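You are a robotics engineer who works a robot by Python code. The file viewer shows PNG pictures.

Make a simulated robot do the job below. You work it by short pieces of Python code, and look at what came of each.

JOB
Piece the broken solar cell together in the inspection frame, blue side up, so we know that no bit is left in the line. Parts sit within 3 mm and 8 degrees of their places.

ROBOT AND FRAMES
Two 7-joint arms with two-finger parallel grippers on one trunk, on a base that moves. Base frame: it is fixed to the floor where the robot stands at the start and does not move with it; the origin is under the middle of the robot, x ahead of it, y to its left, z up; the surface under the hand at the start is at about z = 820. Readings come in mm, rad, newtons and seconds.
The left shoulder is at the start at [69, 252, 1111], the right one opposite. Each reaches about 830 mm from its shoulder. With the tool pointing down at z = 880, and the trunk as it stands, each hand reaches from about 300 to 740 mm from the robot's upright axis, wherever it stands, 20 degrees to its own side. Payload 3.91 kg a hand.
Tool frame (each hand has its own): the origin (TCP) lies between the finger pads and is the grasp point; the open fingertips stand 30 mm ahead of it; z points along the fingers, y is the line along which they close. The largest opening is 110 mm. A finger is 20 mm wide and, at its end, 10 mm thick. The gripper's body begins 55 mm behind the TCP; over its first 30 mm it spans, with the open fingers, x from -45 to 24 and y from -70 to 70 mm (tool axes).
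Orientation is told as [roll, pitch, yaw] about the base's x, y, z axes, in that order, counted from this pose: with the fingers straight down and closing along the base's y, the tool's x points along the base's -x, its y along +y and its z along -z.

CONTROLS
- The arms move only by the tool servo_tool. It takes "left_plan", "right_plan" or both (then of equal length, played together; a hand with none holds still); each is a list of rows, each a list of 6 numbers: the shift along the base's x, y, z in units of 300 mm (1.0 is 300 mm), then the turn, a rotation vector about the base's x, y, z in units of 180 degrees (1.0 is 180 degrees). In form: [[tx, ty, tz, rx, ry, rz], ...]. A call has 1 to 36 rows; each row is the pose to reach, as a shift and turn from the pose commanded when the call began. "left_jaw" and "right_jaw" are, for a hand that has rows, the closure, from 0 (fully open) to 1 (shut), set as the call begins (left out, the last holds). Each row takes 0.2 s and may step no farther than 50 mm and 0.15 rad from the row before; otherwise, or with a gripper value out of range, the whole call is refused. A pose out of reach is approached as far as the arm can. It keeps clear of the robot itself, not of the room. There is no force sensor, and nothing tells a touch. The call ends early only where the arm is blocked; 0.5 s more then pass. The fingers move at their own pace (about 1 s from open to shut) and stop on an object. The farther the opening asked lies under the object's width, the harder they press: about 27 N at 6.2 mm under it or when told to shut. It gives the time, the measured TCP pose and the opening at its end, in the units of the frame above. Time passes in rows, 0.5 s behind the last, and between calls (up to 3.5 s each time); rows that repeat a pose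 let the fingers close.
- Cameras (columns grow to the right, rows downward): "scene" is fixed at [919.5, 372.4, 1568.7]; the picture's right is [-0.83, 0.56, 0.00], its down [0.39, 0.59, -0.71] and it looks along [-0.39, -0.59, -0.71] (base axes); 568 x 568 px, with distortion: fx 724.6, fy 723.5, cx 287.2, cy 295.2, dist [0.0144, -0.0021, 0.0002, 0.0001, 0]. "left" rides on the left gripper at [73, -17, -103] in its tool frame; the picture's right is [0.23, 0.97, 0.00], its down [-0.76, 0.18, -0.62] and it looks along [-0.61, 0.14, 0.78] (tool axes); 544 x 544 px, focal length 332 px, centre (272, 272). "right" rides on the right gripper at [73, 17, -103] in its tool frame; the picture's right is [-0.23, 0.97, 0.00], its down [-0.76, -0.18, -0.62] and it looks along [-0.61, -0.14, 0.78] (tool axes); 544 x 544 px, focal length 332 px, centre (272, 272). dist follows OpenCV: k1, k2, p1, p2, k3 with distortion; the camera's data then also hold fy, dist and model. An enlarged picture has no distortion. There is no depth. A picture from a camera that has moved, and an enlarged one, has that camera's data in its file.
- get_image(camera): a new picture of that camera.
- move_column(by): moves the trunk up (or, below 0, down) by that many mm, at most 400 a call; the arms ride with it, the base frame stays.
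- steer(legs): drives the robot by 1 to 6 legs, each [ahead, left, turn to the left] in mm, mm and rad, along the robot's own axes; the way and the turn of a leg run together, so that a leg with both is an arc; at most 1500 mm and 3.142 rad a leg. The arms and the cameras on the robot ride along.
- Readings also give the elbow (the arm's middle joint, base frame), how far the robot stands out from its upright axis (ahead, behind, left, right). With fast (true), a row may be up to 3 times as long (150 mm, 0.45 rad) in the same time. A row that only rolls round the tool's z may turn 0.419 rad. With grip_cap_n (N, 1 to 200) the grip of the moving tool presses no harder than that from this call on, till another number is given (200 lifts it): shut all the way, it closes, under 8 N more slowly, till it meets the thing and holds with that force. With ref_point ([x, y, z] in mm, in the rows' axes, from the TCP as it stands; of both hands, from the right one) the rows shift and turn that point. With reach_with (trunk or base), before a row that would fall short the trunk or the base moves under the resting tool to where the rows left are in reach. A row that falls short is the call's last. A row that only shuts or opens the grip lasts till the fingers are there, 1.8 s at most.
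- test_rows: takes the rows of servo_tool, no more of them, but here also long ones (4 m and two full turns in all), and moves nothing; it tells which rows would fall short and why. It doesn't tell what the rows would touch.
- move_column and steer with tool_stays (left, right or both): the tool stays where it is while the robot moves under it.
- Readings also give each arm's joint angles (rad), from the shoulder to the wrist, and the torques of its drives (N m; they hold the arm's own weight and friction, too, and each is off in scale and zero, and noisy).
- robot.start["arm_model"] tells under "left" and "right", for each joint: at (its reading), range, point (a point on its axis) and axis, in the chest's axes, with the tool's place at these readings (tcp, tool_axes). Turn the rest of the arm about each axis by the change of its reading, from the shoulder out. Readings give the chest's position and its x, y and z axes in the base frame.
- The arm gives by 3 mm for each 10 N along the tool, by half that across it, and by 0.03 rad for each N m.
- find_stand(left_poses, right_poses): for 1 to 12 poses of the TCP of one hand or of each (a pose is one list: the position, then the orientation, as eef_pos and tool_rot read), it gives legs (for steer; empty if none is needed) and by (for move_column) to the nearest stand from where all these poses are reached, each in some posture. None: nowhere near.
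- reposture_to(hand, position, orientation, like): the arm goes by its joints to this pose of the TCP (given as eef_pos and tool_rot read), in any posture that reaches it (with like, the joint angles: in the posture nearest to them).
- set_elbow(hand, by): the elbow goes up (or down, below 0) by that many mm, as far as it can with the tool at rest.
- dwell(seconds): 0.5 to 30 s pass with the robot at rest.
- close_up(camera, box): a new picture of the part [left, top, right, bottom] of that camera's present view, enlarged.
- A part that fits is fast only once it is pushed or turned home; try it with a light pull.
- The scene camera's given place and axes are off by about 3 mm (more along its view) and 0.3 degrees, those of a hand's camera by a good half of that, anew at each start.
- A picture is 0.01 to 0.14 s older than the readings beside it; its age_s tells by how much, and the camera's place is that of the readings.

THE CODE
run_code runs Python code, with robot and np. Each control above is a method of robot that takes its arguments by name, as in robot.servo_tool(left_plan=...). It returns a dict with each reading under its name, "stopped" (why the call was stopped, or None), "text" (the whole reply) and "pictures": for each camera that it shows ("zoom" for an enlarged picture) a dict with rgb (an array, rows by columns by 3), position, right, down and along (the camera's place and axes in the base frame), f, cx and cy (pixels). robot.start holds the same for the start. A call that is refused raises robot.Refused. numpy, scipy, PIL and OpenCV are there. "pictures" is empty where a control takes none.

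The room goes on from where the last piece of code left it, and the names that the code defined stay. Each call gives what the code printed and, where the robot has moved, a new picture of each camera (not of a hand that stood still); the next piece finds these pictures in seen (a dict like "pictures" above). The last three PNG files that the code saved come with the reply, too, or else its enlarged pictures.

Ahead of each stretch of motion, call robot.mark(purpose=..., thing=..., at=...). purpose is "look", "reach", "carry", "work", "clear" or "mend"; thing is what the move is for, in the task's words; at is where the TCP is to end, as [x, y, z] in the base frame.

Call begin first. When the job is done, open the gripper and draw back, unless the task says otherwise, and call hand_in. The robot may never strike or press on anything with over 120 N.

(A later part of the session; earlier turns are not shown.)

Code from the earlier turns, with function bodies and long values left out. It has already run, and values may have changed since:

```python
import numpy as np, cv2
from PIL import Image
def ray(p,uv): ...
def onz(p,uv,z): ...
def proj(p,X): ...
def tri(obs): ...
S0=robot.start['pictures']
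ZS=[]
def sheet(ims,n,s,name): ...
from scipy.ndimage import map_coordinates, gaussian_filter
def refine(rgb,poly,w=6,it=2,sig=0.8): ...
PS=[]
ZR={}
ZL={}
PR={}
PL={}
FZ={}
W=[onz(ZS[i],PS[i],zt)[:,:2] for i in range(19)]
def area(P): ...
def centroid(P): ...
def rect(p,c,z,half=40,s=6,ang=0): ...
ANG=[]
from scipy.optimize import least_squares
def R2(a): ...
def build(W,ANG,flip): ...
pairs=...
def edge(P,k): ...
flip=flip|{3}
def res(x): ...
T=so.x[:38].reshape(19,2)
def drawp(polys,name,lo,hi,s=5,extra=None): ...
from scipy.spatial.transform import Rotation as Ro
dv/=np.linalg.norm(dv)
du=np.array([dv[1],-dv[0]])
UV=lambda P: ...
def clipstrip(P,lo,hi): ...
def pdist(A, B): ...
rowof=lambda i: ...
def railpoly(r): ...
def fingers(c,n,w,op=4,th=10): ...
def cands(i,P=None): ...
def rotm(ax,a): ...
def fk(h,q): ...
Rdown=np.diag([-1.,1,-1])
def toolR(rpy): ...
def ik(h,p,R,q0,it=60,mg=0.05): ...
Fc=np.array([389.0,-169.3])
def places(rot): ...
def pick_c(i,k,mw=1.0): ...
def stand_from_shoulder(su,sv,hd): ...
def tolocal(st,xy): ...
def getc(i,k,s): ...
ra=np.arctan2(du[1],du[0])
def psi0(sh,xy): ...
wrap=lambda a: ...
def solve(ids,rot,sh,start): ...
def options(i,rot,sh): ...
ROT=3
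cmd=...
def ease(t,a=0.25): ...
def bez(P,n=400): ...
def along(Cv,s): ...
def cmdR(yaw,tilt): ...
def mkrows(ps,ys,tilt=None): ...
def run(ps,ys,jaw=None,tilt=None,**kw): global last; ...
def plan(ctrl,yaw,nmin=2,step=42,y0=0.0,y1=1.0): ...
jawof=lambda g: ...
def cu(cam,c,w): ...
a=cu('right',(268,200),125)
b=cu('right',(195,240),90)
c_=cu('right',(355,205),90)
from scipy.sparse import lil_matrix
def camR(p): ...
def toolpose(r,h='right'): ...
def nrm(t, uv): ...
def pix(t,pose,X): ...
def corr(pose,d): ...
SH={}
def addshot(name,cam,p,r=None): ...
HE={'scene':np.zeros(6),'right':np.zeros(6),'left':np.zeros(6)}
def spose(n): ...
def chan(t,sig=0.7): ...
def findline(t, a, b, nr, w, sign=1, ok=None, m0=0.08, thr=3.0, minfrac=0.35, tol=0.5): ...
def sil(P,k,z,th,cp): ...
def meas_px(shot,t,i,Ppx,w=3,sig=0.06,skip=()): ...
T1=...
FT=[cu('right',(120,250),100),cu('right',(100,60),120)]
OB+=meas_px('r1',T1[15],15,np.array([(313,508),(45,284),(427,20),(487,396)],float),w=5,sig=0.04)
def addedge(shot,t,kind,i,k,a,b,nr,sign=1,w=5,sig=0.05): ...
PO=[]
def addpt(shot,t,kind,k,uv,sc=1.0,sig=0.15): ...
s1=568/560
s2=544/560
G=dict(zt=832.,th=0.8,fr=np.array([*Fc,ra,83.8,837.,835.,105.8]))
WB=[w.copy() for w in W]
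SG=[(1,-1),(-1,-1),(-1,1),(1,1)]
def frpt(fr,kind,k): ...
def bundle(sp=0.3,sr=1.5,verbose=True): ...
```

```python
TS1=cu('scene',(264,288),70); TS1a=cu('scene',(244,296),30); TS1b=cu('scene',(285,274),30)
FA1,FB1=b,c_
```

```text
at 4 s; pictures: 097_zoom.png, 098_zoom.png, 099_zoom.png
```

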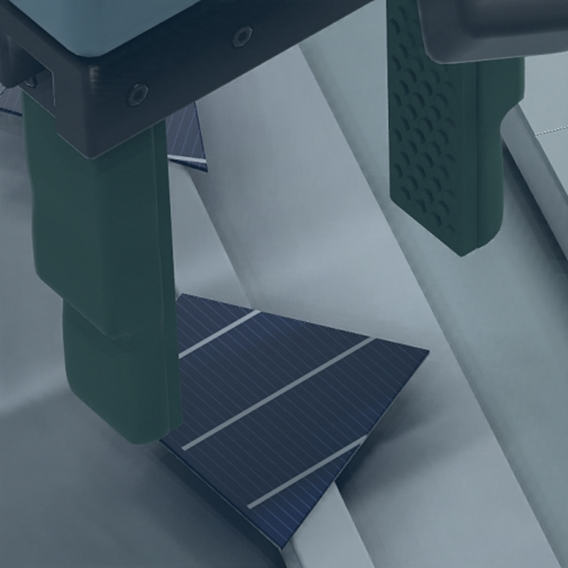

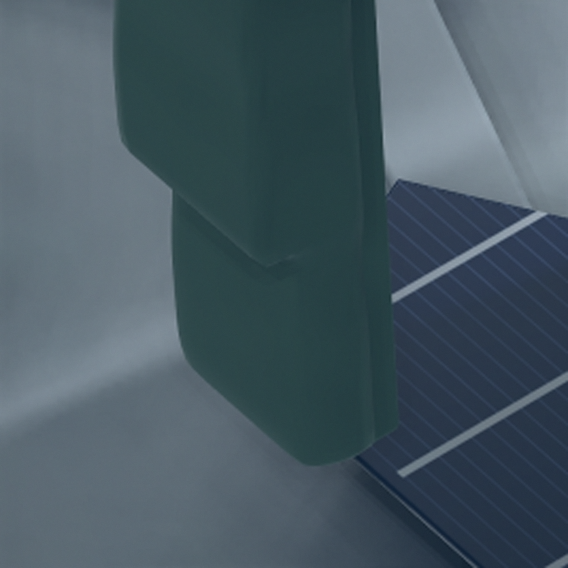

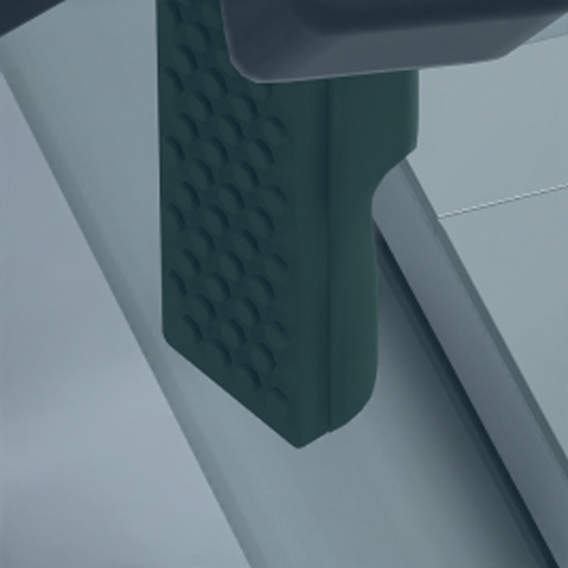

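```python
def tri2(obs):
    A=np.zeros((3,3));b=np.zeros(3);L=[]
    for n,t,uv in obs:
        cp,R=spose(n); d=R@nrm(t,np.array(uv,float))[0]; d/=np.linalg.norm(d); M=np.eye(3)-np.outer(d,d); A+=M; b+=M@cp; L.append((cp,d))
    X=np.linalg.solve(A,b); return X,[round(float(np.linalg.norm(np.cross(X-cp,d))),2) for cp,d in L]
tp,tR=toolpose(last)
FP=[]
for o in ([('s0',TS1b,(299,450)),('r1',FA1,(301,138))],[('s0',TS1b,(163,338)),('r1',FA1,(386,345))],[('s0',TS1a,(399,427)),('r1',FB1,(165,172))]):
    X,e=tri2(o); FP.append(X); print(X,e,'tool',tR.T@(X-tp),'above shard',X[2]-G['zt'])
print(np.linalg.norm(FP[0]-FP[1]),np.linalg.norm(FP[0]-FP[2]))
# piece 18 edge 1 was mis-detected; redo
OB=[o for o in OB if not(o[0]=='s0' and o[2]==18 and o[3]==1)]
Pp=pix(ZS[18],spose('s0'),np.c_[WB[18],np.full(5,G['zt'])]); f=findline(ZS[18],Pp[1],Pp[2],edge(Pp,1)[3],3); print(f)
OB.append(('s0','rack',18,1,nrm(ZS[18],f[0]),0.08))
# bus bars and fine lines per piece (rectified)
def rect2(t,pose,c,z,half=40,s=8,ang=0,nx=None):
    n=int(2*half*s); u=(np.arange(n)-n/2+.5)/s; X,Y=np.meshgrid(u,-u); ca,sa=np.cos(ang),np.sin(ang)
    P=np.stack([c[0]+ca*X-sa*Y,c[1]+sa*X+ca*Y,np.full_like(X,z)],-1).reshape(-1,3)
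    uv=pix(t,pose,P).reshape(n,n,2).astype(np.float32)
    return cv2.remap(t['rgb'],uv[...,0],uv[...,1],cv2.INTER_CUBIC),X,Y
def inside(P,X,Y,m):
    ok=np.ones(X.shape,bool)
    for k in range(len(P)):
        a,b,t,n=edge(P,k); ok&=((X-a[0])*n[0]+(Y-a[1])*n[1])<-m
    return ok
BUS={}
for i in range(19):
    c=centroid(WB[i]); ang=ANG[i]+(np.pi if i in flip else 0)
    for it in range(2):
        im,X,Y=rect2(ZS[i],spose('s0'),c,G['zt'],ang=ang); L=(WB[i]-c)@R2(ang); m=inside(L,X,Y,1.0)
        g=im[...,1].astype(float); g-=np.median(g[m]); w=np.clip(g-20,0,None)*m
        ph=np.angle((w*np.exp(2j*np.pi*Y/18.46)).sum())/(2*np.pi)*18.46; kk=np.round((Y-ph)/18.46); ok=(np.abs(Y-ph-kk*18.46)<1.3)&(w>0)
        ks=[k for k in np.unique(kk[ok]) if w[ok&(kk==k)].sum()>12000]
        ok&=np.isin(kk,ks); A=np.c_[X[ok],np.stack([kk[ok]==k for k in ks],1)]; sw=np.sqrt(w[ok])
        co=np.linalg.lstsq(A*sw[:,None],Y[ok]*sw,rcond=None)[0]; ang+=co[0]
    m2=inside(L,X,Y,2.0)&(np.abs(Y-ph-kk*18.46)>2); gg=(g-gaussian_filter(g*m2,8)/np.maximum(gaussian_filter(m2*1.,8),1e-3))[m2]
    pp=np.arange(1.6,3,0.002); sp_=[(gg*np.exp(2j*np.pi*X[m2]/p)).sum() for p in pp]; p=pp[np.argmax(np.abs(sp_))]
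    BUS[i]=dict(ang=ang,ys=co[1:],L=(WB[i]-c)@R2(ang),X=X[m2],gg=gg)
    print(i,'%.2f'%np.degrees(ang),co[1:],np.diff(co[1:]),'fine %.3f'%p)
```

```text
[ 511.16 -237.05  861.69] [0.05, 0.05] tool [  9.61 -29.48  30.07] above shard 27.172381288538304
[ 513.4  -256.2   861.95] [0.06, 0.06] tool [ -9.67 -29.4   29.85] above shard 27.432453799561472
[ 572.78 -229.87  861.55] [0.01, 0.01] tool [ 9.81 32.56 29.84] above shard 27.03635275832289
19.283301371493394 62.03848483452838
(array([[386.19, 304.79],
       [358.62, 365.07]]), np.float64(0.4496124031007752), np.float64(33.14094473553776))
0 202.32 [-18.55  -0.24  18.25] [18.31 18.49] fine 1.954
1 20.06 [-24.84  -6.32  12.22] [18.53 18.53] fine 1.952
2 265.61 [-14.07   4.42] [18.49] fine 1.958
3 288.83 [-14.31   4.21  22.55] [18.53 18.34] fine 1.948
4 280.47 [-14.09   4.42] [18.5] fine 1.950
5 93.19 [-3.51 15.03] [18.54] fine 1.956
6 350.63 [-22.81  -4.27  14.1 ] [18.54 18.37] fine 1.954
7 292.76 [-12.4    6.12  24.44] [18.52 18.32] fine 1.948
8 115.91 [-9.71  8.81] [18.52] fine 1.950
9 185.70 [-4.14 14.17] [18.31] fine 1.954
10 110.37 [-24.01  -5.66  12.87] [18.35 18.53] fine 1.952
11 2.22 [-16.07   2.42  20.91] [18.49 18.49] fine 1.952
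12 98.27 [-5.   13.51] [18.51] fine 1.952
13 3.20 [-11.1    7.23] [18.34] fine 1.948
14 135.47 [-20.67  -2.37  16.19] [18.3  18.55] fine 1.954
15 6.20 [-18.06   0.48  18.85] [18.54 18.37] fine 1.954
16 122.29 [-11.42   7.1 ] [18.52] fine 1.948
17 357.53 [-28.05  -9.75   8.76] [18.31 18.51] fine 1.952
18 189.80 [-5.49 13.06] [18.56] fine 1.952
at 4 s; pictures: none, as the robot has not moved
```

```python
bundle(verbose=False)
AB=np.array([BUS[i]['ang'] for i in range(19)]); CB=np.array([centroid(w) for w in WB])
LP=[(WB[i]-CB[i])@R2(AB[i]) for i in range(19)]
def res2(x):
    r=list(np.array(res(x))/0.07); T_=x[:38].reshape(19,2)
    for i in range(19):
        y=BUS[i]['ys']+T_[i,1]; r.append(np.mean(y-18.444*np.round(y/18.444))/0.07)
    return r
so=least_squares(res2,np.r_[T.ravel(),0.5,83]); T=so.x[:38].reshape(19,2); print(so.x[38:]); print(np.array(res2(so.x))*0.07)
ph=[np.angle((BUS[i]['gg']*np.exp(2j*np.pi*(BUS[i]['X']+T[i,0])/(166/85))).sum())/(2*np.pi)*166/85 for i in range(19)]
print(np.array(ph))
for (i,k),(j,l) in pairs:
    n1=edge(LP[i],k)[3]; n2=-edge(LP[j],l)[3]; d=np.degrees(np.arcsin(n1[0]*n2[1]-n1[1]*n2[0]))
    if abs(d)>0.3: print((i,k),(j,l),round(d,2))
print(G)
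```

```text
[ 0.44 82.78]
[-0.   -0.03 -0.06 -0.03 -0.02  0.01  0.08  0.03 -0.04  0.08  0.05 -0.02  0.08  0.08  0.   -0.02 -0.02  0.03  0.01 -0.   -0.02 -0.01  0.02 -0.14 -0.04  0.06
  0.04 -0.07 -0.01  0.03  0.01 -0.04  0.01 -0.07  0.03 -0.01  0.02 -0.02  0.08  0.02  0.02  0.09  0.16 -0.08 -0.05 -0.08  0.04  0.04 -0.04 -0.08 -0.04 -0.12
  0.04  0.02  0.02  0.05  0.09  0.04  0.08  0.04  0.01  0.01  0.03  0.   -0.01  0.08 -0.01  0.07  0.02  0.02  0.02  0.06 -0.04]
[ 0.86  0.79  0.88  0.71  0.82  0.97 -0.96  0.91  0.96  0.78  0.76  0.8   0.96  0.9   0.95  0.85  0.75  0.94  0.92]
(12, 0) (17, 3) 0.31
(7, 2) (17, 3) 1.35
(13, 1) (1, 3) -0.32
(0, 0) (3, 1) 0.32
(0, 3) (18, 1) 0.4
(18, 0) (4, 1) 0.36
(11, 1) (10, 2) 0.34
(15, 1) (10, 2) -0.31
(10, 0) (14, 2) -0.35
{'zt': np.float64(834.6005887683771), 'th': np.float64(0.5663851221179517), 'fr': array([ 387.12, -168.82,   -0.25,   84.51,  838.18,  835.73,  105.39])}
at 4 s; pictures: none, as the robot has not moved
```

```python
FP=[tri2(o)[0] for o in ([('s0',TS1b,(299,450)),('r1',FA1,(301,138))],[('s0',TS1b,(163,338)),('r1',FA1,(386,345))],[('s0',TS1a,(399,427)),('r1',FB1,(165,172))])]
cp,Rc=spose('r1'); tipc=(FP[1]+FP[2])/2
# tool axes in camera frame: nominal mount + estimated mount correction
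Rnom=np.array([[-0.2276,0.9738,0],[-0.7622,-0.1785,-0.6222],[-0.606,-0.1415,0.7829]]).T; U_,_,V_=np.linalg.svd(Rnom); Rnom=U_@V_
Rtc=Rnom@Ro.from_rotvec(HE['right'][3:]/1000).as_matrix()   # camera axes in tool frame
tR_=Rc@Rtc.T; yy=tR_.T@(FP[2]-FP[0]); print('finger line in tool',yy, 'rot',np.degrees(Ro.from_matrix(tR_@Rdown.T).as_euler('xyz')))
camT=tR_.T@(cp-tipc)   # camera position in tip-centred tool frame
print('camT',camT)
def tool_from_cam(pose): R=pose[1]@Rtc.T; return pose[0]-R@camT,R
def cam_from_tool(p,R): return p+R@camT,R@Rtc
def yawof(R): return np.degrees(np.arctan2(-R[0,1],R[1,1]))
def tiltof(R): return np.degrees(np.array([R[1,2],-R[0,2]]))
W=[w.copy() for w in WB]; C0=CB.copy()
railu=[np.median(UV(CB[r])[:,0]) for r in ([0,1,2,4],[5,6,7,8,9],[10,11,12,13],[15,16,17])]
def railpoly(r): return np.array([[railu[r]-6,-230],[railu[r]+6,-230],[railu[r]+6,208],[railu[r]-6,208]])@np.array([du,dv])
def grasp(i,k,s,P=None):
    P=WB[i] if P is None else P
    c0=centroid(P); a,b,t,n=edge(P,k); Lp=np.c_[(P-c0)@t,(P-c0)@n]
    Q=clipstrip(Lp,s-9.7,s+9.7); j=np.argmin(Q[:,1]); w=Lp[k,1]-Q[j,1]; c=c0+t*s+n*(Lp[k,1]-w/2)
    return dict(c=c,n=n,w=w,q=Q[j,0]-s,rail=min(pdist(f,railpoly(rowof(i))) for f in fingers(c,n,w)))
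def near(a,ref,per=180): return a+per*round((ref-a)/per)
DG=2.4
def down_to(tip,yaw,pose,nmin=3,step=16,**kw):
    p,R=tool_from_cam(pose); d=np.array(tip)-p; dy=wrap(yaw-yawof(R)); print('delta',d,'dyaw %.2f'%dy,'tilt',tiltof(R))
    e=cmd['p']+d; ps,ys=plan([np.r_[e[:2],cmd['p'][2]+0.25*d[2]],np.r_[e[:2],cmd['p'][2]+0.4*d[2]],e],cmd['yaw']+dy,nmin=nmin,step=step,y1=0.7)
    return run(ps,ys,**kw)
g=grasp(15,2,-5.5); print(g)
psi=near(np.degrees(np.arctan2(g['n'][1],g['n'][0]))-90,cmd['yaw'])
r=down_to(np.r_[g['c'],G['zt']-0.3-DG],psi,spose('r1'),nmin=4)
a=cu('right',(275,228),160)
```

```text
finger line in tool [ 0.16 62.05 -0.11] rot [ -0.23  -0.08 -83.51]
camT [  74.26   17.78 -132.59]
{'c': array([ 538.9 , -245.08]), 'n': array([0.99, 0.11]), 'w': np.float64(50.14285387173953), 'q': np.float64(-3.8786508051844795), 'rail': np.float64(7.11677395559411)}
delta [ -4.21  -2.08 -29.94] dyaw -0.28 tilt [-0.1   0.22]
t 5.7 stop None cmd [ 537.84 -245.07  862.06] -83.87 pos [ 536.9 -245.9  861.6] rot [  0.     0.29 -83.94] gap 60.3 q [ 1.99  0.79 -1.63  1.68 -1.64  1.46 -0.78] chest [50.7, 0.5, 1120.8]
at 6 s; pictures: scene, right, 101_zoom.png
```

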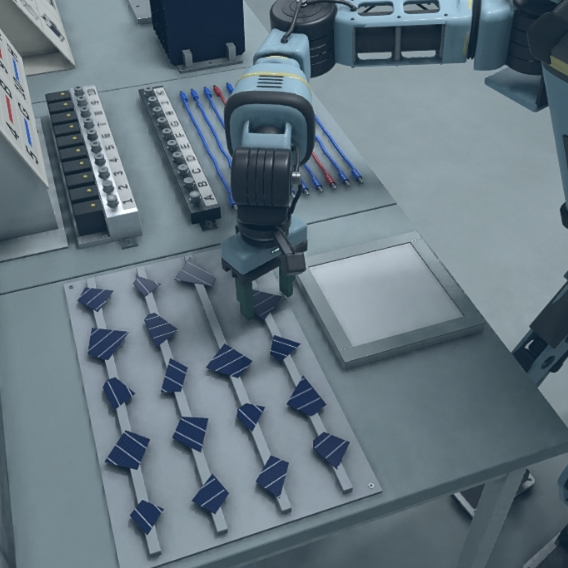

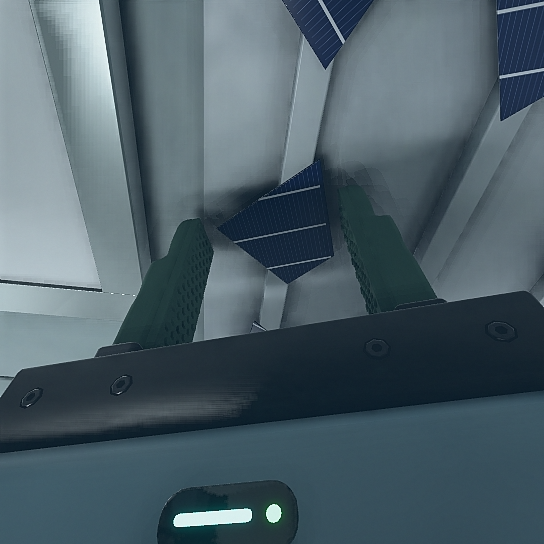

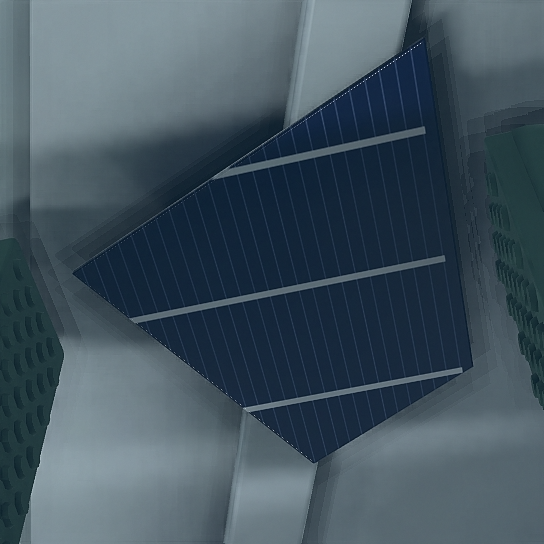

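```python
import time
def tiles(boxes):
    return [robot.close_up(camera='right',box=[int(v) for v in b])['pictures']['zoom'] for b in boxes]
GRID=[(x,y,x+136,y+136) for y in (0,124,248) for x in (0,136,272,408)]
def occl(gap,held=None):
    # occluder polygons in normalized camera coordinates
    O=[]
    def nz(P): Y=(np.array(P,float)-camT)@Rtc; return cv2.convexHull((Y[:,:2]/Y[:,2:]).astype(np.float32)).reshape(-1,2).astype(float)
    for sg in(1,-1):
        y0=gap/2-0.8
        O.append(nz([(x,sg*y,z) for x in(-11,11) for y in(y0,y0+13.5) for z in(1,-22)]))
        O.append(nz([(x,sg*y,z) for x in(-11.5,11.5) for y in(y0,y0+19) for z in(-15,-85)]))
    O.append((np.array([(-50,372),(600,272),(600,900),(-50,900)],float)-272)/332.2)
    if held is not None:
        c=held.mean(0); O.append(nz(c+(held-c)*1.05))
    return O
def visfn(t,O):
    def ok(c):
        q=nrm(t,c); m=np.ones(len(c),bool)
        for P in O: m&=~inside(P,q[:,0],q[:,1],0)
        return m
    return ok
def seg_obs(TL,pose,a,b,out,O,wmm,sign=1,minfrac=0.4,thr=3.0,m0=0.04):
    o=[]
    # clip to what lies in front of the camera
    za,zb=(a-pose[0])@pose[1][:,2],(b-pose[0])@pose[1][:,2]
    if max(za,zb)<40: return o
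    if za<40: a=a+(b-a)*(40-za)/(zb-za)
    if zb<40: b=b+(a-b)*(40-zb)/(za-zb)
    for t in TL:
        n_=t['rgb'].shape[0]; S=a+np.linspace(m0,1-m0,120)[:,None]*(b-a); q=pix(t,pose,S); ins=(q.min(1)>3)&(q.max(1)<n_-4)
        if ins.sum()<3: continue
        S=S[ins]; q=q[ins]; mid=S[len(S)//2]; pm=pix(t,pose,[mid,mid+out]); tv=(q[-1]-q[0])/np.linalg.norm(q[-1]-q[0]); dn=pm[1]-pm[0]; dn=dn-tv*(dn@tv); sc=np.linalg.norm(dn)
        if np.linalg.norm(q[-1]-q[0])<25: continue
        f=findline(t,q[0],q[-1],dn,max(2.5,wmm*sc),sign,ok=visfn(t,O),m0=0,minfrac=minfrac,thr=thr)
        if f and f[2]>7: o.append((nrm(t,f[0]),max(0.04,0.35/sc)/f[1]*max(1,np.sqrt(30/f[2]))))
    return o
def lres(pose,a,b,rays,nz=np.array([0,0,1.])):
    d=rays@pose[1].T; X=pose[0]+d*(((a-pose[0])@nz)/(d@nz))[:,None]; tv=(b-a)/np.linalg.norm(b-a)
    return (X-a)@np.cross(tv,nz)
def gn(f,x0,m,it=6,c=2.5):
    x=np.array(x0,float)
    for k in range(it):
        r=f(x); J=np.array([(f(x+1e-4*e)-r)/1e-4 for e in np.eye(len(x))]).T; w=np.ones(len(r))
        if k>0: w[:m]=1/np.sqrt(1+(r[:m]/(c*max(1,2.0**(3-k))))**2)
        H=(J*w[:,None]).T@(J*w[:,None]); x=x-np.linalg.solve(H,(J*w[:,None]).T@(r*w))
    return x,f(x),np.sqrt(np.diag(np.linalg.inv(H)))
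onrack=set(range(19))
def rack_obs(TL,pose,O,wmm,ids=None):
    ob=[]
    for i in (onrack if ids is None else ids):
        for k in range(len(WB[i])):
            a,b=sil(WB[i],k,G['zt'],G['th'],pose[0]); n=np.r_[edge(WB[i],k)[3],0]
            ob+=[(('rack',i,k),a,b,ry,sg) for ry,sg in seg_obs(TL,pose,a,b,n,O,wmm)]
    return ob
def solve_cam(pose0,ob,sp=1.0,sr=3.0):
    def f(x):
        po=corr(pose0,x); return np.concatenate([lres(po,a,b,ry)/np.hypot(sg,0.05) for _,a,b,ry,sg in ob]+[x[:3]/sp,x[3:]/sr])
    x,r,sd=gn(f,np.zeros(6),2*len(ob)); return corr(pose0,x),x,r[:2*len(ob)].reshape(-1,2),sd
def pose_from_reading(r):
    tp,tR=toolpose(r); Rm=Ro.from_matrix([tR,(cmdR(cmd['yaw'],cmd['tilt']).as_matrix()@Rdown)]).mean().as_matrix()
    return cam_from_tool((tp+cmd['p'])/2+Rm@[0,0,30]+OFF,Rm)
OFF=np.zeros(3)
t0=time.time(); TL=tiles(GRID); print(time.time()-t0)
def locate_rack(TL,pose,gap,ws=(2.5,0.6)):
    O=occl(gap); p0=pose
    for w in ws:
        ob=rack_obs(TL,pose,O,w); pose,x,r,sd=solve_cam(p0,ob,sp=1.5)
    print(len(ob),'obs rms %.2f'%np.sqrt((r**2).mean()),'x',x,'sd',sd,[(o[0],rr.round(1).tolist()) for o,rr in zip(ob,r) if np.abs(rr).max()>3.5])
    return pose,ob
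pose,ob=locate_rack(TL,pose_from_reading(last),60.3)
p,R=tool_from_cam(pose); print('tip',p,yawof(R),tiltof(R),'want',g['c'],G['zt']-0.3-DG,psi)
addshot('r2','right',seen['right'],last); p2,R2_=tool_from_cam(spose('r2')); print('by picture pose',p2,yawof(R2_),tiltof(R2_))
print(time.time()-t0)
Image.fromarray(a['rgb']).resize((64,64)).save('dummy.png')
```

```text
9.71696400642395
11 obs rms 1.25 x [ 1.06  0.18 -0.3   1.61  0.38  2.25] sd [0.18 0.23 0.07 1.47 1.14 0.77] [(('rack', 15, 2), [-4.0, -4.2])]
tip [ 538.55 -245.3   832.05] -83.99036306555378 [ 0.22 -0.09] want [ 538.9  -245.08] 831.9005887683771 -83.79223042937225
by picture pose [ 538.3  -245.98  833.19] -83.98630946486858 [ 0.2 -0. ]
10.393096446990967
at 6 s; pictures: dummy.png
```

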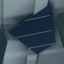

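```python
import datetime; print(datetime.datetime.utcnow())
def keep(name,pose,ob,r):
    # store a vision-located hand shot for the joint adjustment
    SH[name]=dict(cam='right',pose=(np.array(r['pictures']['right']['position'],float),camR(r['pictures']['right'])),r={k:v for k,v in r.items() if k!='pictures'},d=np.zeros(6))
    p0=corr(SH[name]['pose'],HE['right']); SH[name]['d']=np.r_[p0[1].T@(pose[0]-p0[0]),1000*Ro.from_matrix(p0[1].T@pose[1]).as_rotvec()]
    for (kind,i,k),a,b,ry,sg in ob: OB.append((name,kind,i,k,ry,sg))
keep('r2',pose,ob,last); POSE=pose
r=run([cmd['p']],[cmd['yaw']],jaw=1.0,grip_cap_n=4)
print(r['text'][:200])
a=cu('right',(275,228),160); s_=cu('scene',(266,302),64)
```

```text
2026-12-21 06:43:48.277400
Traceback (most recent call last):
  File "code25", line 8, in <module>
    keep('r2',pose,ob,last); POSE=pose
    ~~~~^^^^^^^^^^^^^^^^^^^
  File "code25", line 5, in keep
    SH[name]=dict(cam='right',pose=(np.array(r['pictures']['right']['position'],float),camR(r['pictures']['right'])),r={k:v for k,v in r.items() if k!='pictures'},d=np.zeros(6))
                                             ~~~~~~~~~~~~~^^^^^^^^^
KeyError: 'right'
at 6 s; pictures: none, as the robot has not moved
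```

```python
def keep(name,pose,ob,t,r):
    SH[name]=dict(cam='right',pose=(np.array(t['position'],float),camR(t)),r={k:v for k,v in r.items() if k!='pictures'},d=np.zeros(6),cmd=dict(cmd))
    p0=corr(SH[name]['pose'],HE['right']); SH[name]['d']=np.r_[p0[1].T@(pose[0]-p0[0]),1000*Ro.from_matrix(p0[1].T@pose[1]).as_rotvec()]
    for (kind,i,k),a,b,ry,sg in ob: OB.append((name,kind,i,k,ry,sg))
keep('r2',pose,ob,TL[0],last); POSE=pose
r=run([cmd['p']],[cmd['yaw']],jaw=1.0,grip_cap_n=4)
print(r['text'][:200])
a=cu('right',(275,228),160); s_=cu('scene',(266,302),64)
```

```text
t 7.2 stop None cmd [ 537.84 -245.07  862.06] -83.87 pos [ 536.9 -246.   861.4] rot [  0.     0.29 -83.94] gap 49.7 q [ 1.99  0.79 -1.63  1.68 -1.64  1.46 -0.78] chest [50.7, 0.5, 1120.8]
time: 7.2
left_eef_pos: [209.6, 339.7, 679.6]
left_tool_rot: [0.0, 0.0, 0.002]
left_finger_gap: 110.3
left_joint angles: [1.51, 1.395, -2.079, 2.384, 0.602, -1.011, 1.319]
left_joint torques: [4.48, 6
at 7 s; pictures: scene, right, 116_zoom.png, 117_zoom.png
```

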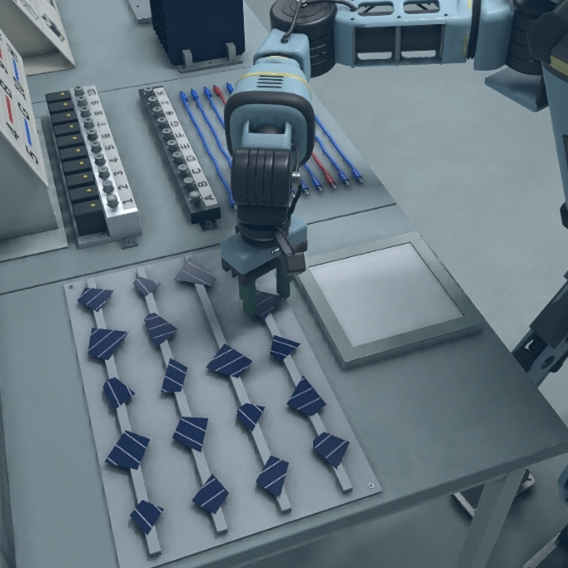

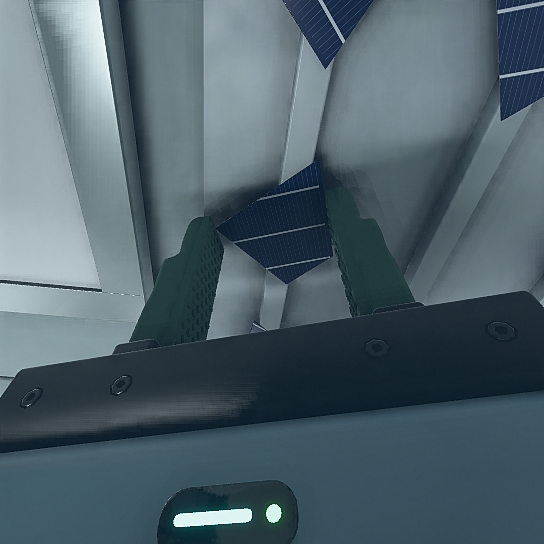

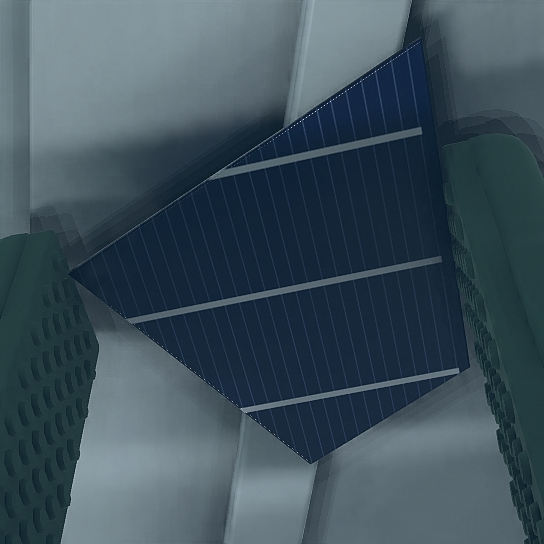

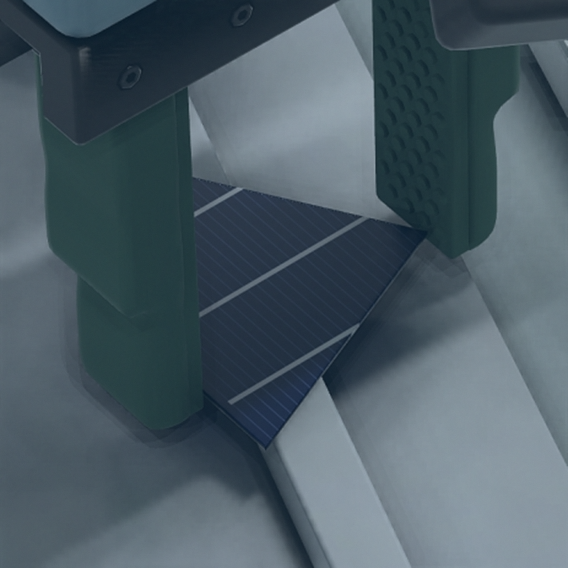

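```python
EXP=1.012
def Rz(a): return Ro.from_euler('z',a).as_matrix()
def target(i):
    fr=G['fr']; a=fr[2]+ROT*np.pi/2; return fr[:2]+R2(a)@(T[i]*EXP),a
TGT={}
def held_from_rack(i,pose):
    p,R=tool_from_cam(pose); return dict(i=i,t=R.T@(np.r_[CB[i],G['zt']]-p),R=R.T@Rz(AB[i]))
def tool_for(H,c,a,ref):
    # upright tool pose (tip xy, yaw) that puts the held shard at c, a
    M=Rdown@H['R']; a0=np.arctan2(M[1,0]-M[0,1],M[0,0]+M[1,1]); yaw=near(np.degrees(a-a0),ref,360)
    return c-(Rz(np.radians(yaw))@Rdown@H['t'])[:2],yaw
def frame_inner(h=None):
    return np.array([frpt(G['fr'],'in',k)[:2] for k in range(4)])
PLACED={}
def ppoly(i,pl=None):
    c,a=(PLACED[i] if pl is None else pl)[:2]; return LP[i]@R2(a).T+c
def tip_floor(xy,yaw,gap):
    n=R2(np.radians(yaw))@[0,1.]; fs=fingers(xy,n,gap,op=4,th=11); fr=G['fr']; z=fr[5]
    for f in fs:
        if np.abs((f-fr[:2])@R2(fr[2])).max()>fr[3]-0.7: z=max(z,fr[4])
        if any(pdist(f,ppoly(j))<0.7 for j in PLACED): z=max(z,fr[5]+G['th'])
    return z
def carry(H,ref,hover=9,lift=55):
    c,a=target(H['i']); xy,yaw=tool_for(H,c,a,ref); z=tip_floor(xy,yaw,last['right_finger_gap'])
    e=np.r_[xy,z+hover+30]-OFF; s=cmd['p']
    ps,ys=plan([s+[0,0,lift],s+[0,0,lift],e+[0,0,lift-hover],e+[0,0,lift-hover],e],yaw,nmin=10,y0=0.1,y1=0.95)
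    tt=robot.test_rows(right_plan=mkrows(ps,ys))
    if 'every row' not in tt['text']: print(tt['text']); return None
    robot.mark(purpose='carry',thing='solar cell shard',at=[float(v) for v in np.r_[xy,z+30.6]])
    print(len(ps),'rows; first',ps[:3]-s,ys[:3]-cmd['yaw'])
    return run(ps,ys)
H=held_from_rack(15,POSE); print(H); onrack.discard(15)
OFF=np.array([0.9,0.,0.2])
r=carry(H,-194)
a=cu('right',(275,228),160)
```

```text
{'i': 15, 't': array([-5.29,  5.72, -2.56]), 'R': array([[ 0.,  1.,  0.],
       [ 1., -0.,  0.],
       [ 0.,  0., -1.]])}
19 rows; first [[-0.    0.    1.46]
 [-0.02  0.    5.84]
 [-0.22  0.03 13.14]] [ 0.   -0.02 -2.01]
t 11.3 stop None cmd [ 376.75 -226.26  876.98] -194.36 pos [ 376.9 -227.3  875.3] rot [ -0.34  -0.11 165.7 ] gap 49.8 q [ 2.    1.   -1.64  2.31 -1.7   1.49  1.57] chest [50.9, 0.5, 1120.1]
at 11 s; pictures: scene, right, 121_zoom.png
```

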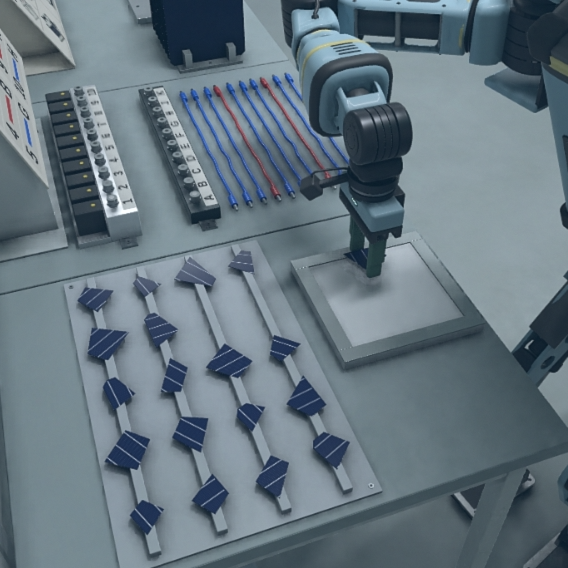

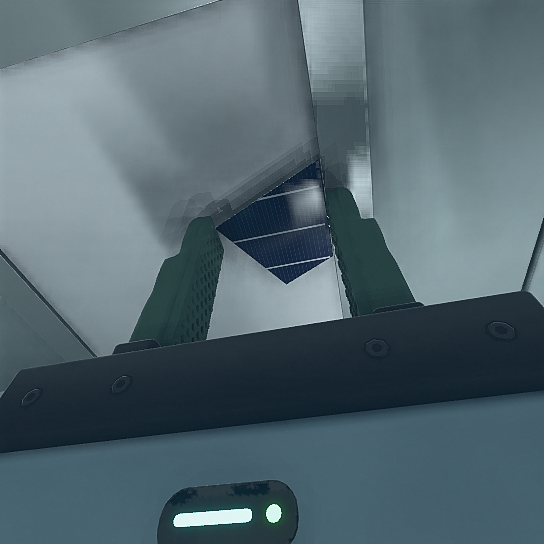

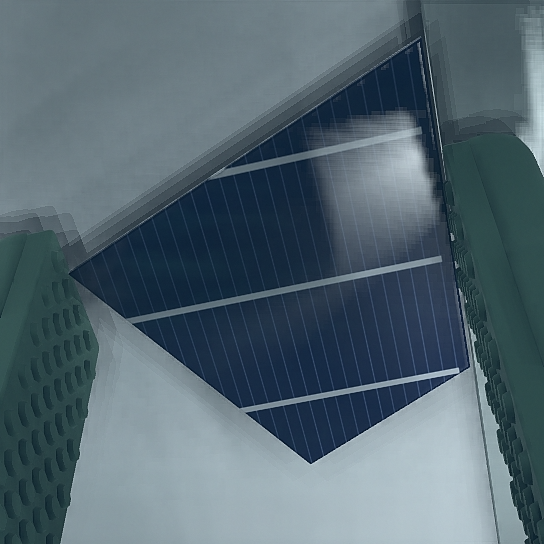

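```python
TL=tiles(GRID); HT=a
def mosaic(TL,boxes=GRID,s=4):
    o=np.zeros((384*s,544*s,3),np.uint8)
    for t,b in zip(TL,boxes): o[b[1]*s:b[3]*s,b[0]*s:b[2]*s]=cv2.resize(t['rgb'],((b[2]-b[0])*s,(b[3]-b[1])*s))
    return dict(rgb=o,f=332.2*s,cx=272*s,cy=272*s)
def overlay(TL,pose,segs=(),ob=(),name='ov.png',crop=None,boxes=GRID):
    m=mosaic(TL,boxes); im=m['rgb'].copy()
    for a,b,col in segs:
        S=a+np.linspace(0,1,max(4,int(np.linalg.norm(b-a)/2)))[:,None]*(b-a); S=S[(S-pose[0])@pose[1][:,2]>30]
        for q in pix(m,pose,S):
            if 0<=q[0]<2176 and 0<=q[1]<1536: cv2.circle(im,tuple(np.round(q*16).astype(int)),16,col,-1,cv2.LINE_AA,4)
    for o in ob:
        for ry in o[3]: cv2.circle(im,tuple(np.round((ry[:2]*m['f']+m['cx']-.5)*16).astype(int)),5*16,(255,255,0),1,cv2.LINE_AA,4)
    if crop: im=im[crop[1]*4:crop[3]*4,crop[0]*4:crop[2]*4]
    Image.fromarray(im).save(name)
def frsegs(): return [(frpt(G['fr'],kd,k),frpt(G['fr'],kd,(k+1)%4),col) for kd,col in (('in',(255,0,0)),('out',(255,0,0)),('floor',(0,255,0))) for k in range(4)]
pose0=pose_from_reading(last)
overlay(TL,pose0,frsegs())
```

```text
at 11 s; pictures: none, as the robot has not moved
```

View /workdir/runs/start0/ov.png

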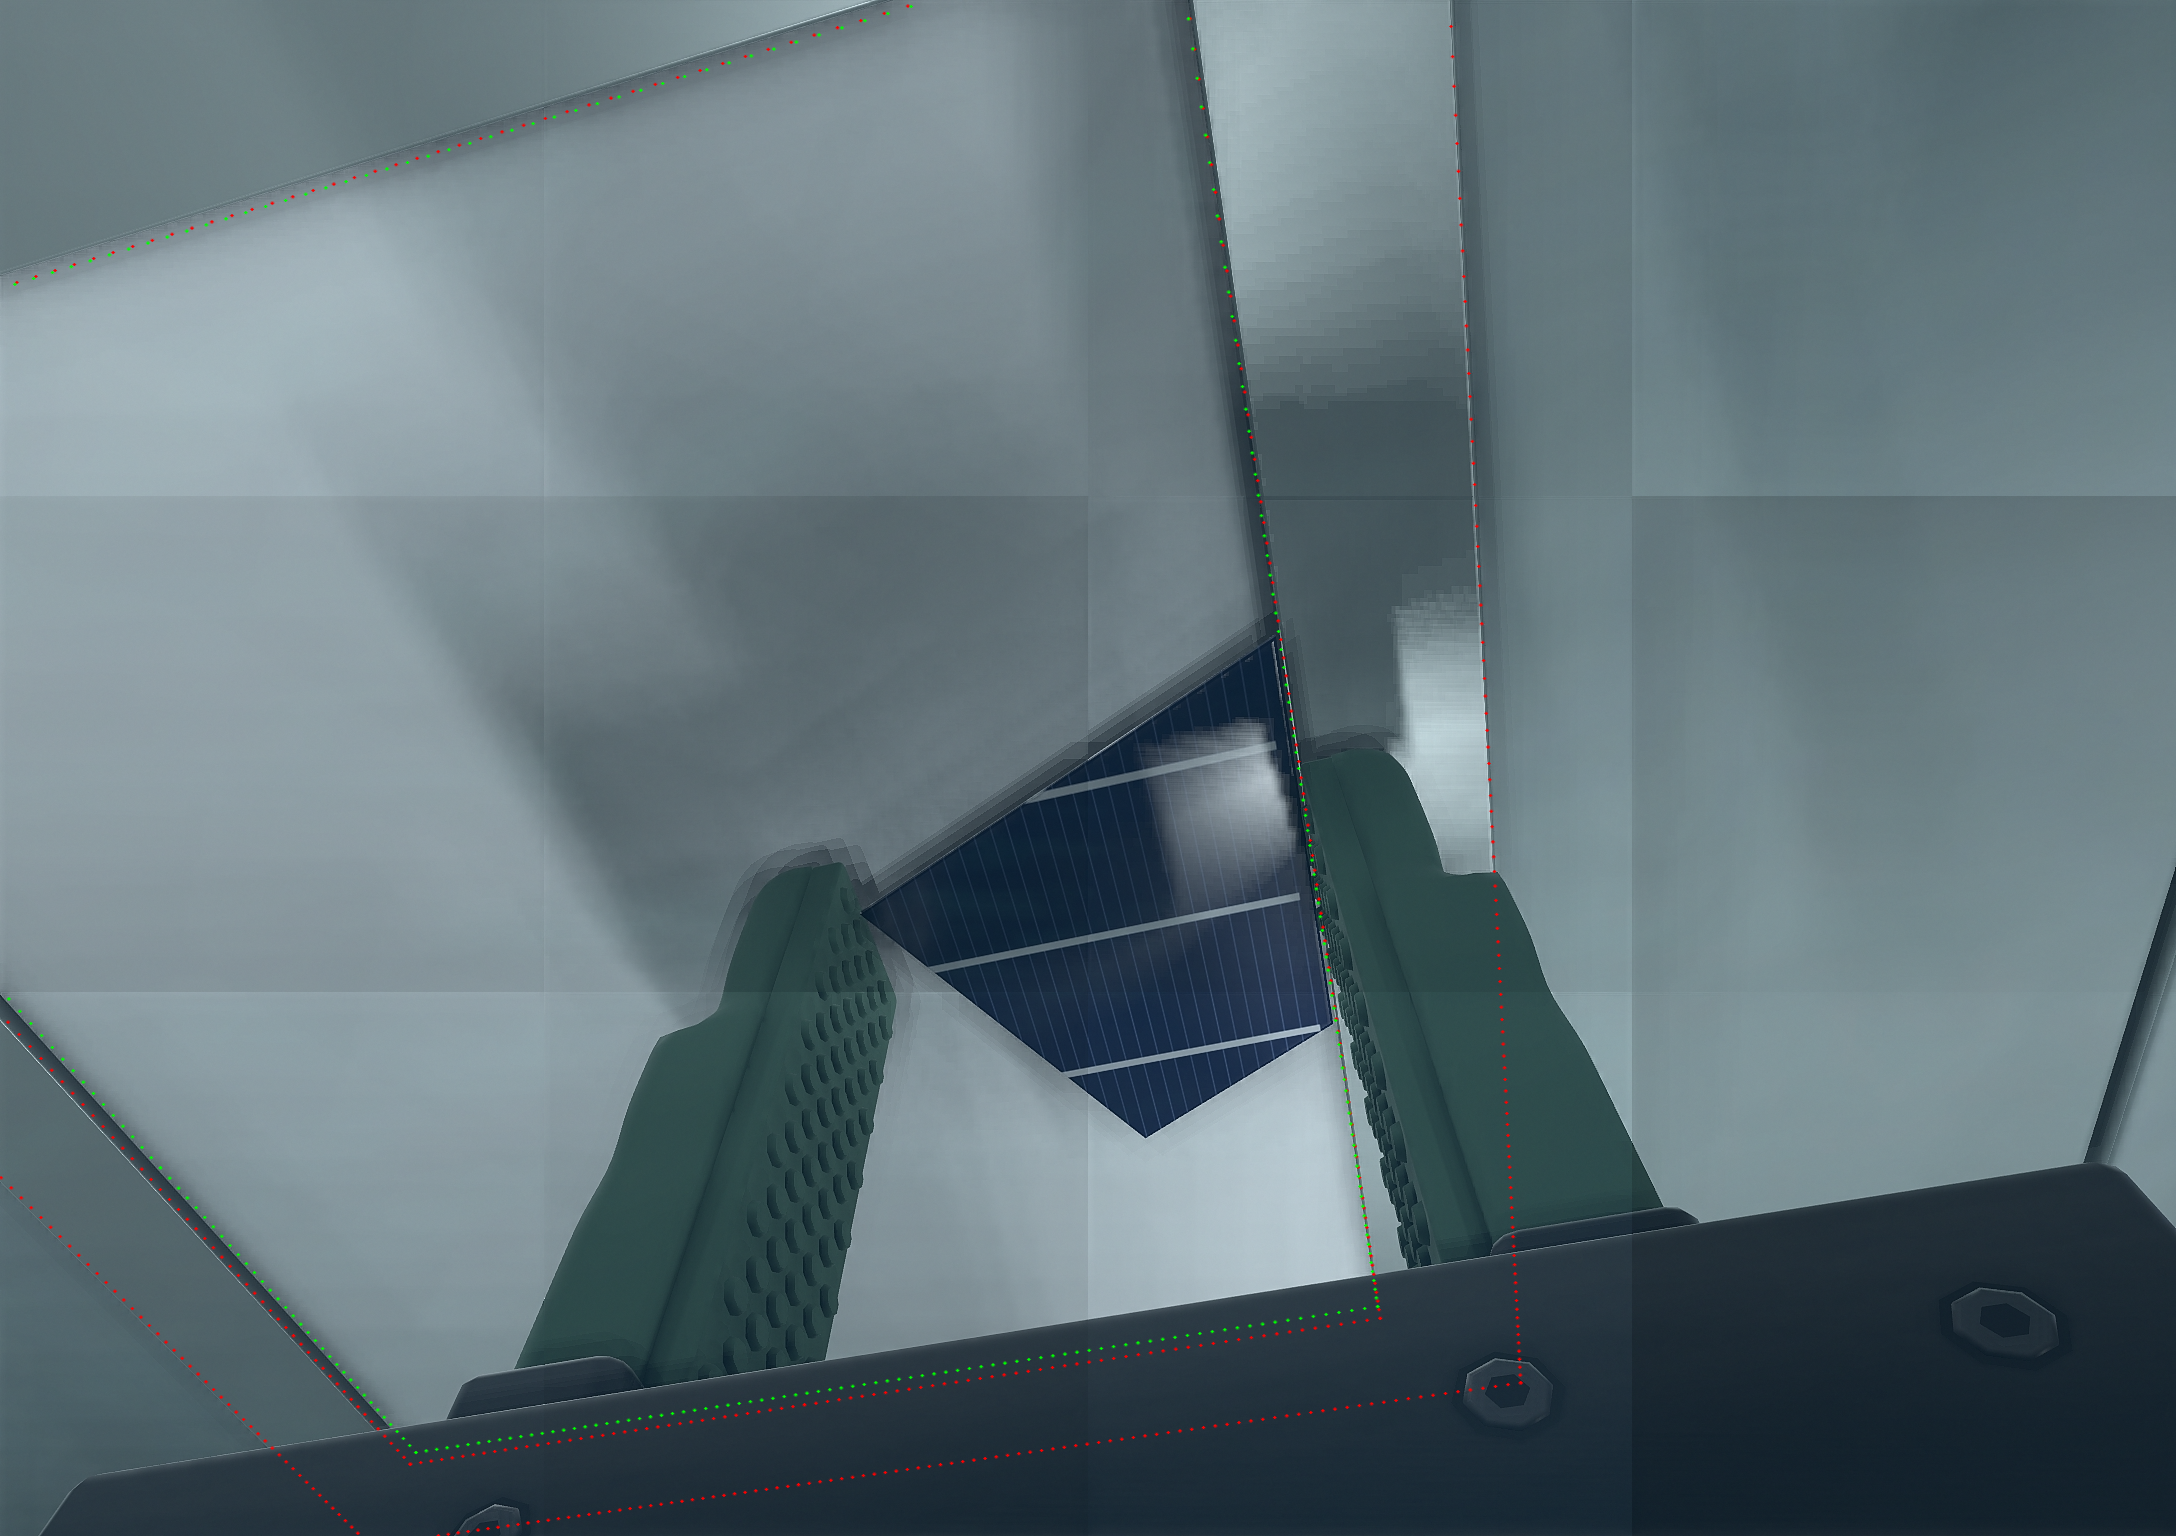

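```python
def frame_obs(TL,pose,O,wmm):
    ob=[]; fr=G['fr']
    for k in range(4):
        a,b=frpt(fr,'in',k),frpt(fr,'in',(k+1)%4); out=np.r_[((a+b)/2)[:2]-fr[:2],0]; out/=np.linalg.norm(out)
        wall=-(pose[0]-a)@out/(pose[0][2]-a[2])*(fr[4]-fr[5])   # apparent width of the inner wall
        ob+=[(('in',0,k),a,b,ry,np.hypot(sg,0.12)) for ry,sg in seg_obs(TL,pose,a,b,out,O,wmm,sign=1 if wall>0.7 else 0,m0=0.01)]
        if wall>0.9:
            a,b=frpt(fr,'floor',k),frpt(fr,'floor',(k+1)%4)
            ob+=[(('floor',0,k),a,b,ry,np.hypot(sg,0.15)) for ry,sg in seg_obs(TL,pose,a,b,-out,O,wmm,sign=1,m0=0.01)]
        a,b=frpt(fr,'out',k),frpt(fr,'out',(k+1)%4)
        ob+=[(('out',0,k),a,b,ry,np.hypot(sg,0.2)) for ry,sg in seg_obs(TL,pose,a,b,out,O,wmm,sign=0,m0=0.01)]
    return ob
def hpoly(H): return np.c_[LP[H['i']],np.zeros(len(LP[H['i']]))]@H['R'].T+H['t']
def hcam(H): # camera pose in the shard's own frame
    return H['R'].T@(camT-H['t']),H['R'].T@Rtc
def hmod(H,x): return dict(i=H['i'],t=H['t']+x[:3],R=Ro.from_rotvec(x[3:]/1000).as_matrix()@H['R'])
def piece_obs(TL,pose,i,O,wmm,bus=True,edges=None):
    P=LP[i]; ob=[]
    for k in (range(len(P)) if edges is None else edges):
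        a,b=sil(P,k,0,G['th'],pose[0]); ob+=[(('e',i,k),a,b,ry,np.hypot(sg,0.05)) for ry,sg in seg_obs(TL,pose,a,b,np.r_[edge(P,k)[3],0],O,wmm)]
    if bus:
        for j,y in enumerate(BUS[i]['ys']):
            Q=clipstrip(P[:,::-1],y-0.01,y+0.01); x0,x1=Q[:,1].min()+2,Q[:,1].max()-2
            if x1-x0<6: continue
            for sg_ in(1,-1):
                a,b=np.array([x0,y+sg_*BW,0]),np.array([x1,y+sg_*BW,0])
                ob+=[(('b',i,j),a,b,ry,np.hypot(sg,0.05)) for ry,sg in seg_obs(TL,pose,a,b,np.array([0,-sg_,0.]),O,wmm,m0=0)]
    return ob
BW=0.55
def fit_held(TL,H0,gap,ws=(1.5,0.5),sz=0.25,st=6):
    H=H0; O=occl(gap)
    for w in ws:
        ob=piece_obs(TL,hcam(H),H['i'],O,w)
        f=lambda x:np.concatenate([lres(hcam(hmod(H0,x)),a,b,ry)/sg for _,a,b,ry,sg in ob]+[x/[2,2,sz,st,st,60]])
        x,r,sd=gn(f,np.zeros(6),2*len(ob)); H=hmod(H0,x)
    r=r[:2*len(ob)].reshape(-1,2); print('held: n',len(ob),'rms %.2f'%np.sqrt((r**2).mean()),'x',x,'sd',sd); 
    print('   ',[(o[0][0],o[0][2],(rr*o[4]).round(2).tolist()) for o,rr in zip(ob,r) if np.abs(rr).max()>1.5])
    return H,ob
H1,hob=fit_held([HT],H,49.8)
pose=pose0; O=occl(49.8,hpoly(H1))
for w in (2.2,0.8,0.6):
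    ob=frame_obs(TL,pose,O,w); pose,x,r,sd=solve_cam(pose0,ob,sp=1.5)
print(x,sd); print([(o[0][0],o[0][2],(rr*o[4]).round(2).tolist()) for o,rr in zip(ob,r)])
p,R=tool_from_cam(pose); print('tip',p,yawof(R),tiltof(R),'cmd',cmd)
addshot('r3','right',TL[0],last); p2,R2_=tool_from_cam(spose('r3')); print('by picture pose',p2,yawof(R2_),tiltof(R2_))
overlay(TL,pose,frsegs(),ob)
s_=cu('scene',(370,260),64)
```

```text
held: n 10 rms 0.80 x [ 0.23 -0.25 -0.32  9.14  1.49  8.11] sd [0.11 0.04 0.18 3.31 2.93 1.88]
    []
[-0.39  0.49  0.59 -0.66  3.91 -0.01] [0.38 0.38 0.23 1.7  1.97 1.56]
[('in', 0, [-0.27, -0.29]), ('in', 0, [0.05, 0.06]), ('in', 0, [0.01, 0.0]), ('out', 0, [0.15, 0.11]), ('out', 0, [0.11, 0.1]), ('in', 2, [0.07, -0.0]), ('floor', 2, [-0.03, -0.03]), ('floor', 2, [0.02, -0.02]), ('out', 2, [-0.05, -0.07]), ('in', 3, [0.05, 0.02]), ('in', 3, [-0.02, -0.05])]
tip [ 376.89 -226.48  846.23] 165.8085203452907 [0.04 0.13] cmd {'p': array([ 376.75, -226.26,  876.98]), 'yaw': -194.36173015401863, 'tilt': array([0., 0.])}
by picture pose [ 378.29 -225.59  845.74] 165.74143446054342 [0.2  0.15]
at 11 s; pictures: none, as the robot has not moved
```

```python
def shard_world(pose,H):
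    p,R=tool_from_cam(pose); M=R@H['R']; return p+R@H['t'],np.arctan2(M[1,0]-M[0,1],M[0,0]+M[1,1]),np.degrees(M[2,:2])
def place_delta(pose,H,gap,clear=0.55,tg=None):
    c,a=target(H['i']) if tg is None else tg; p,R=tool_from_cam(pose); q,aa,tl=shard_world(pose,H); da=np.radians(wrap(np.degrees(a-aa)))
    xy=c-R2(da)@(q-p)[:2]; yaw=yawof(R)+np.degrees(da); z=tip_floor(xy,yaw,gap)
    print('shard err',q[:2]-c,'%.2f deg'%-np.degrees(da),'tilt',tl,'tip above support %.2f'%(p[2]-z),'shard top above floor %.2f'%(q[2]-G['fr'][5]))
    return np.r_[xy,z+clear],yaw
H1,hob=fit_held([HT],H,49.8,sz=0.1,st=2)
keep('r3',pose,ob,TL[0],last)
tip,yaw=place_delta(pose,H1,49.8)
r=down_to(tip,yaw,pose,nmin=3)
def locate_frame(TL,pose0,gap,H=None,ws=(1.5,0.7,0.5),sp=1.0,show=True):
    pose=pose0; O=occl(gap,None if H is None else hpoly(H))
    for w in ws:
        ob=frame_obs(TL,pose,O,w); pose,x,r,sd=solve_cam(pose0,ob,sp=sp)
    p,R=tool_from_cam(pose)
    print('frame fit n',len(ob),'x',x,'edges',sorted({o[0][2] for o in ob}),[(o[0][0],o[0][2],(rr*o[4]).round(2).tolist()) for o,rr in zip(ob,r) if np.abs(rr).max()>2])
    print('tip',p,'%.2f'%yawof(R),tiltof(R),'tip-cmd',p+[0,0,30]-cmd['p'])
    return pose,ob
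def predicted(pose,c0):
    p,R=tool_from_cam(pose); return cam_from_tool(p+cmd['p']-c0['p'],(cmdR(cmd['yaw'],cmd['tilt'])*cmdR(c0['yaw'],c0['tilt']).inv()).as_matrix()@R)
TL=tiles(GRID); HT=cu('right',(275,228),160)
H1,hob=fit_held([HT],H1,49.8,sz=0.1,st=2)
pose,ob=locate_frame(TL,predicted(pose,SH['r3']['cmd']),49.8,H1)
place_delta(pose,H1,49.8)
s_=cu('scene',(370,265),64)
Image.fromarray(s_['rgb']).save('a.png'); Image.fromarray(HT['rgb']).save('b.png')
```

```text
held: n 10 rms 1.13 x [ 0.1  -0.27 -0.1   2.61 -0.34  6.61] sd [0.05 0.05 0.09 1.78 1.52 1.63]
    [('e', 0, [-0.06, -0.19]), ('e', 2, [-0.11, -0.13]), ('b', 1, [0.12, 0.04]), ('b', 2, [-0.05, -0.12])]
shard err [-0.58  0.  ] -0.21 deg tilt [-0.28 -0.36] tip above support 8.05 shard top above floor 13.17
delta [ 0.57  0.02 -7.5 ] dyaw 0.21 tilt [0.04 0.13]
t 12.4 stop None cmd [ 377.32 -226.24  869.48] -194.15 pos [ 378.4 -227.9  868.5] rot [ -0.23  -0.11 165.76] gap 49.8 q [ 1.98  1.   -1.65  2.31 -1.71  1.49  1.56] chest [50.9, 0.5, 1120.1]
held: n 10 rms 1.11 x [ 0.06  0.04 -0.08  2.45  0.21  1.15] sd [0.05 0.05 0.09 1.78 1.52 1.63]
    [('e', 0, [-0.04, -0.19]), ('e', 2, [-0.11, -0.12]), ('b', 1, [0.12, 0.05]), ('b', 2, [-0.04, -0.11])]
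frame fit n 10 x [ 0.28  0.33 -1.12 -0.4   0.45  2.2 ] edges [0, 2, 3] []
tip [ 377.62 -226.99  839.84] 165.93 [-0.04  0.19] tip-cmd [ 0.3  -0.75  0.36]
shard err [ 0.21 -0.57] -0.15 deg tilt [-0.32 -0.4 ] tip above support 1.66 shard top above floor 6.88
at 12 s; pictures: scene, right, a.png, b.png
```

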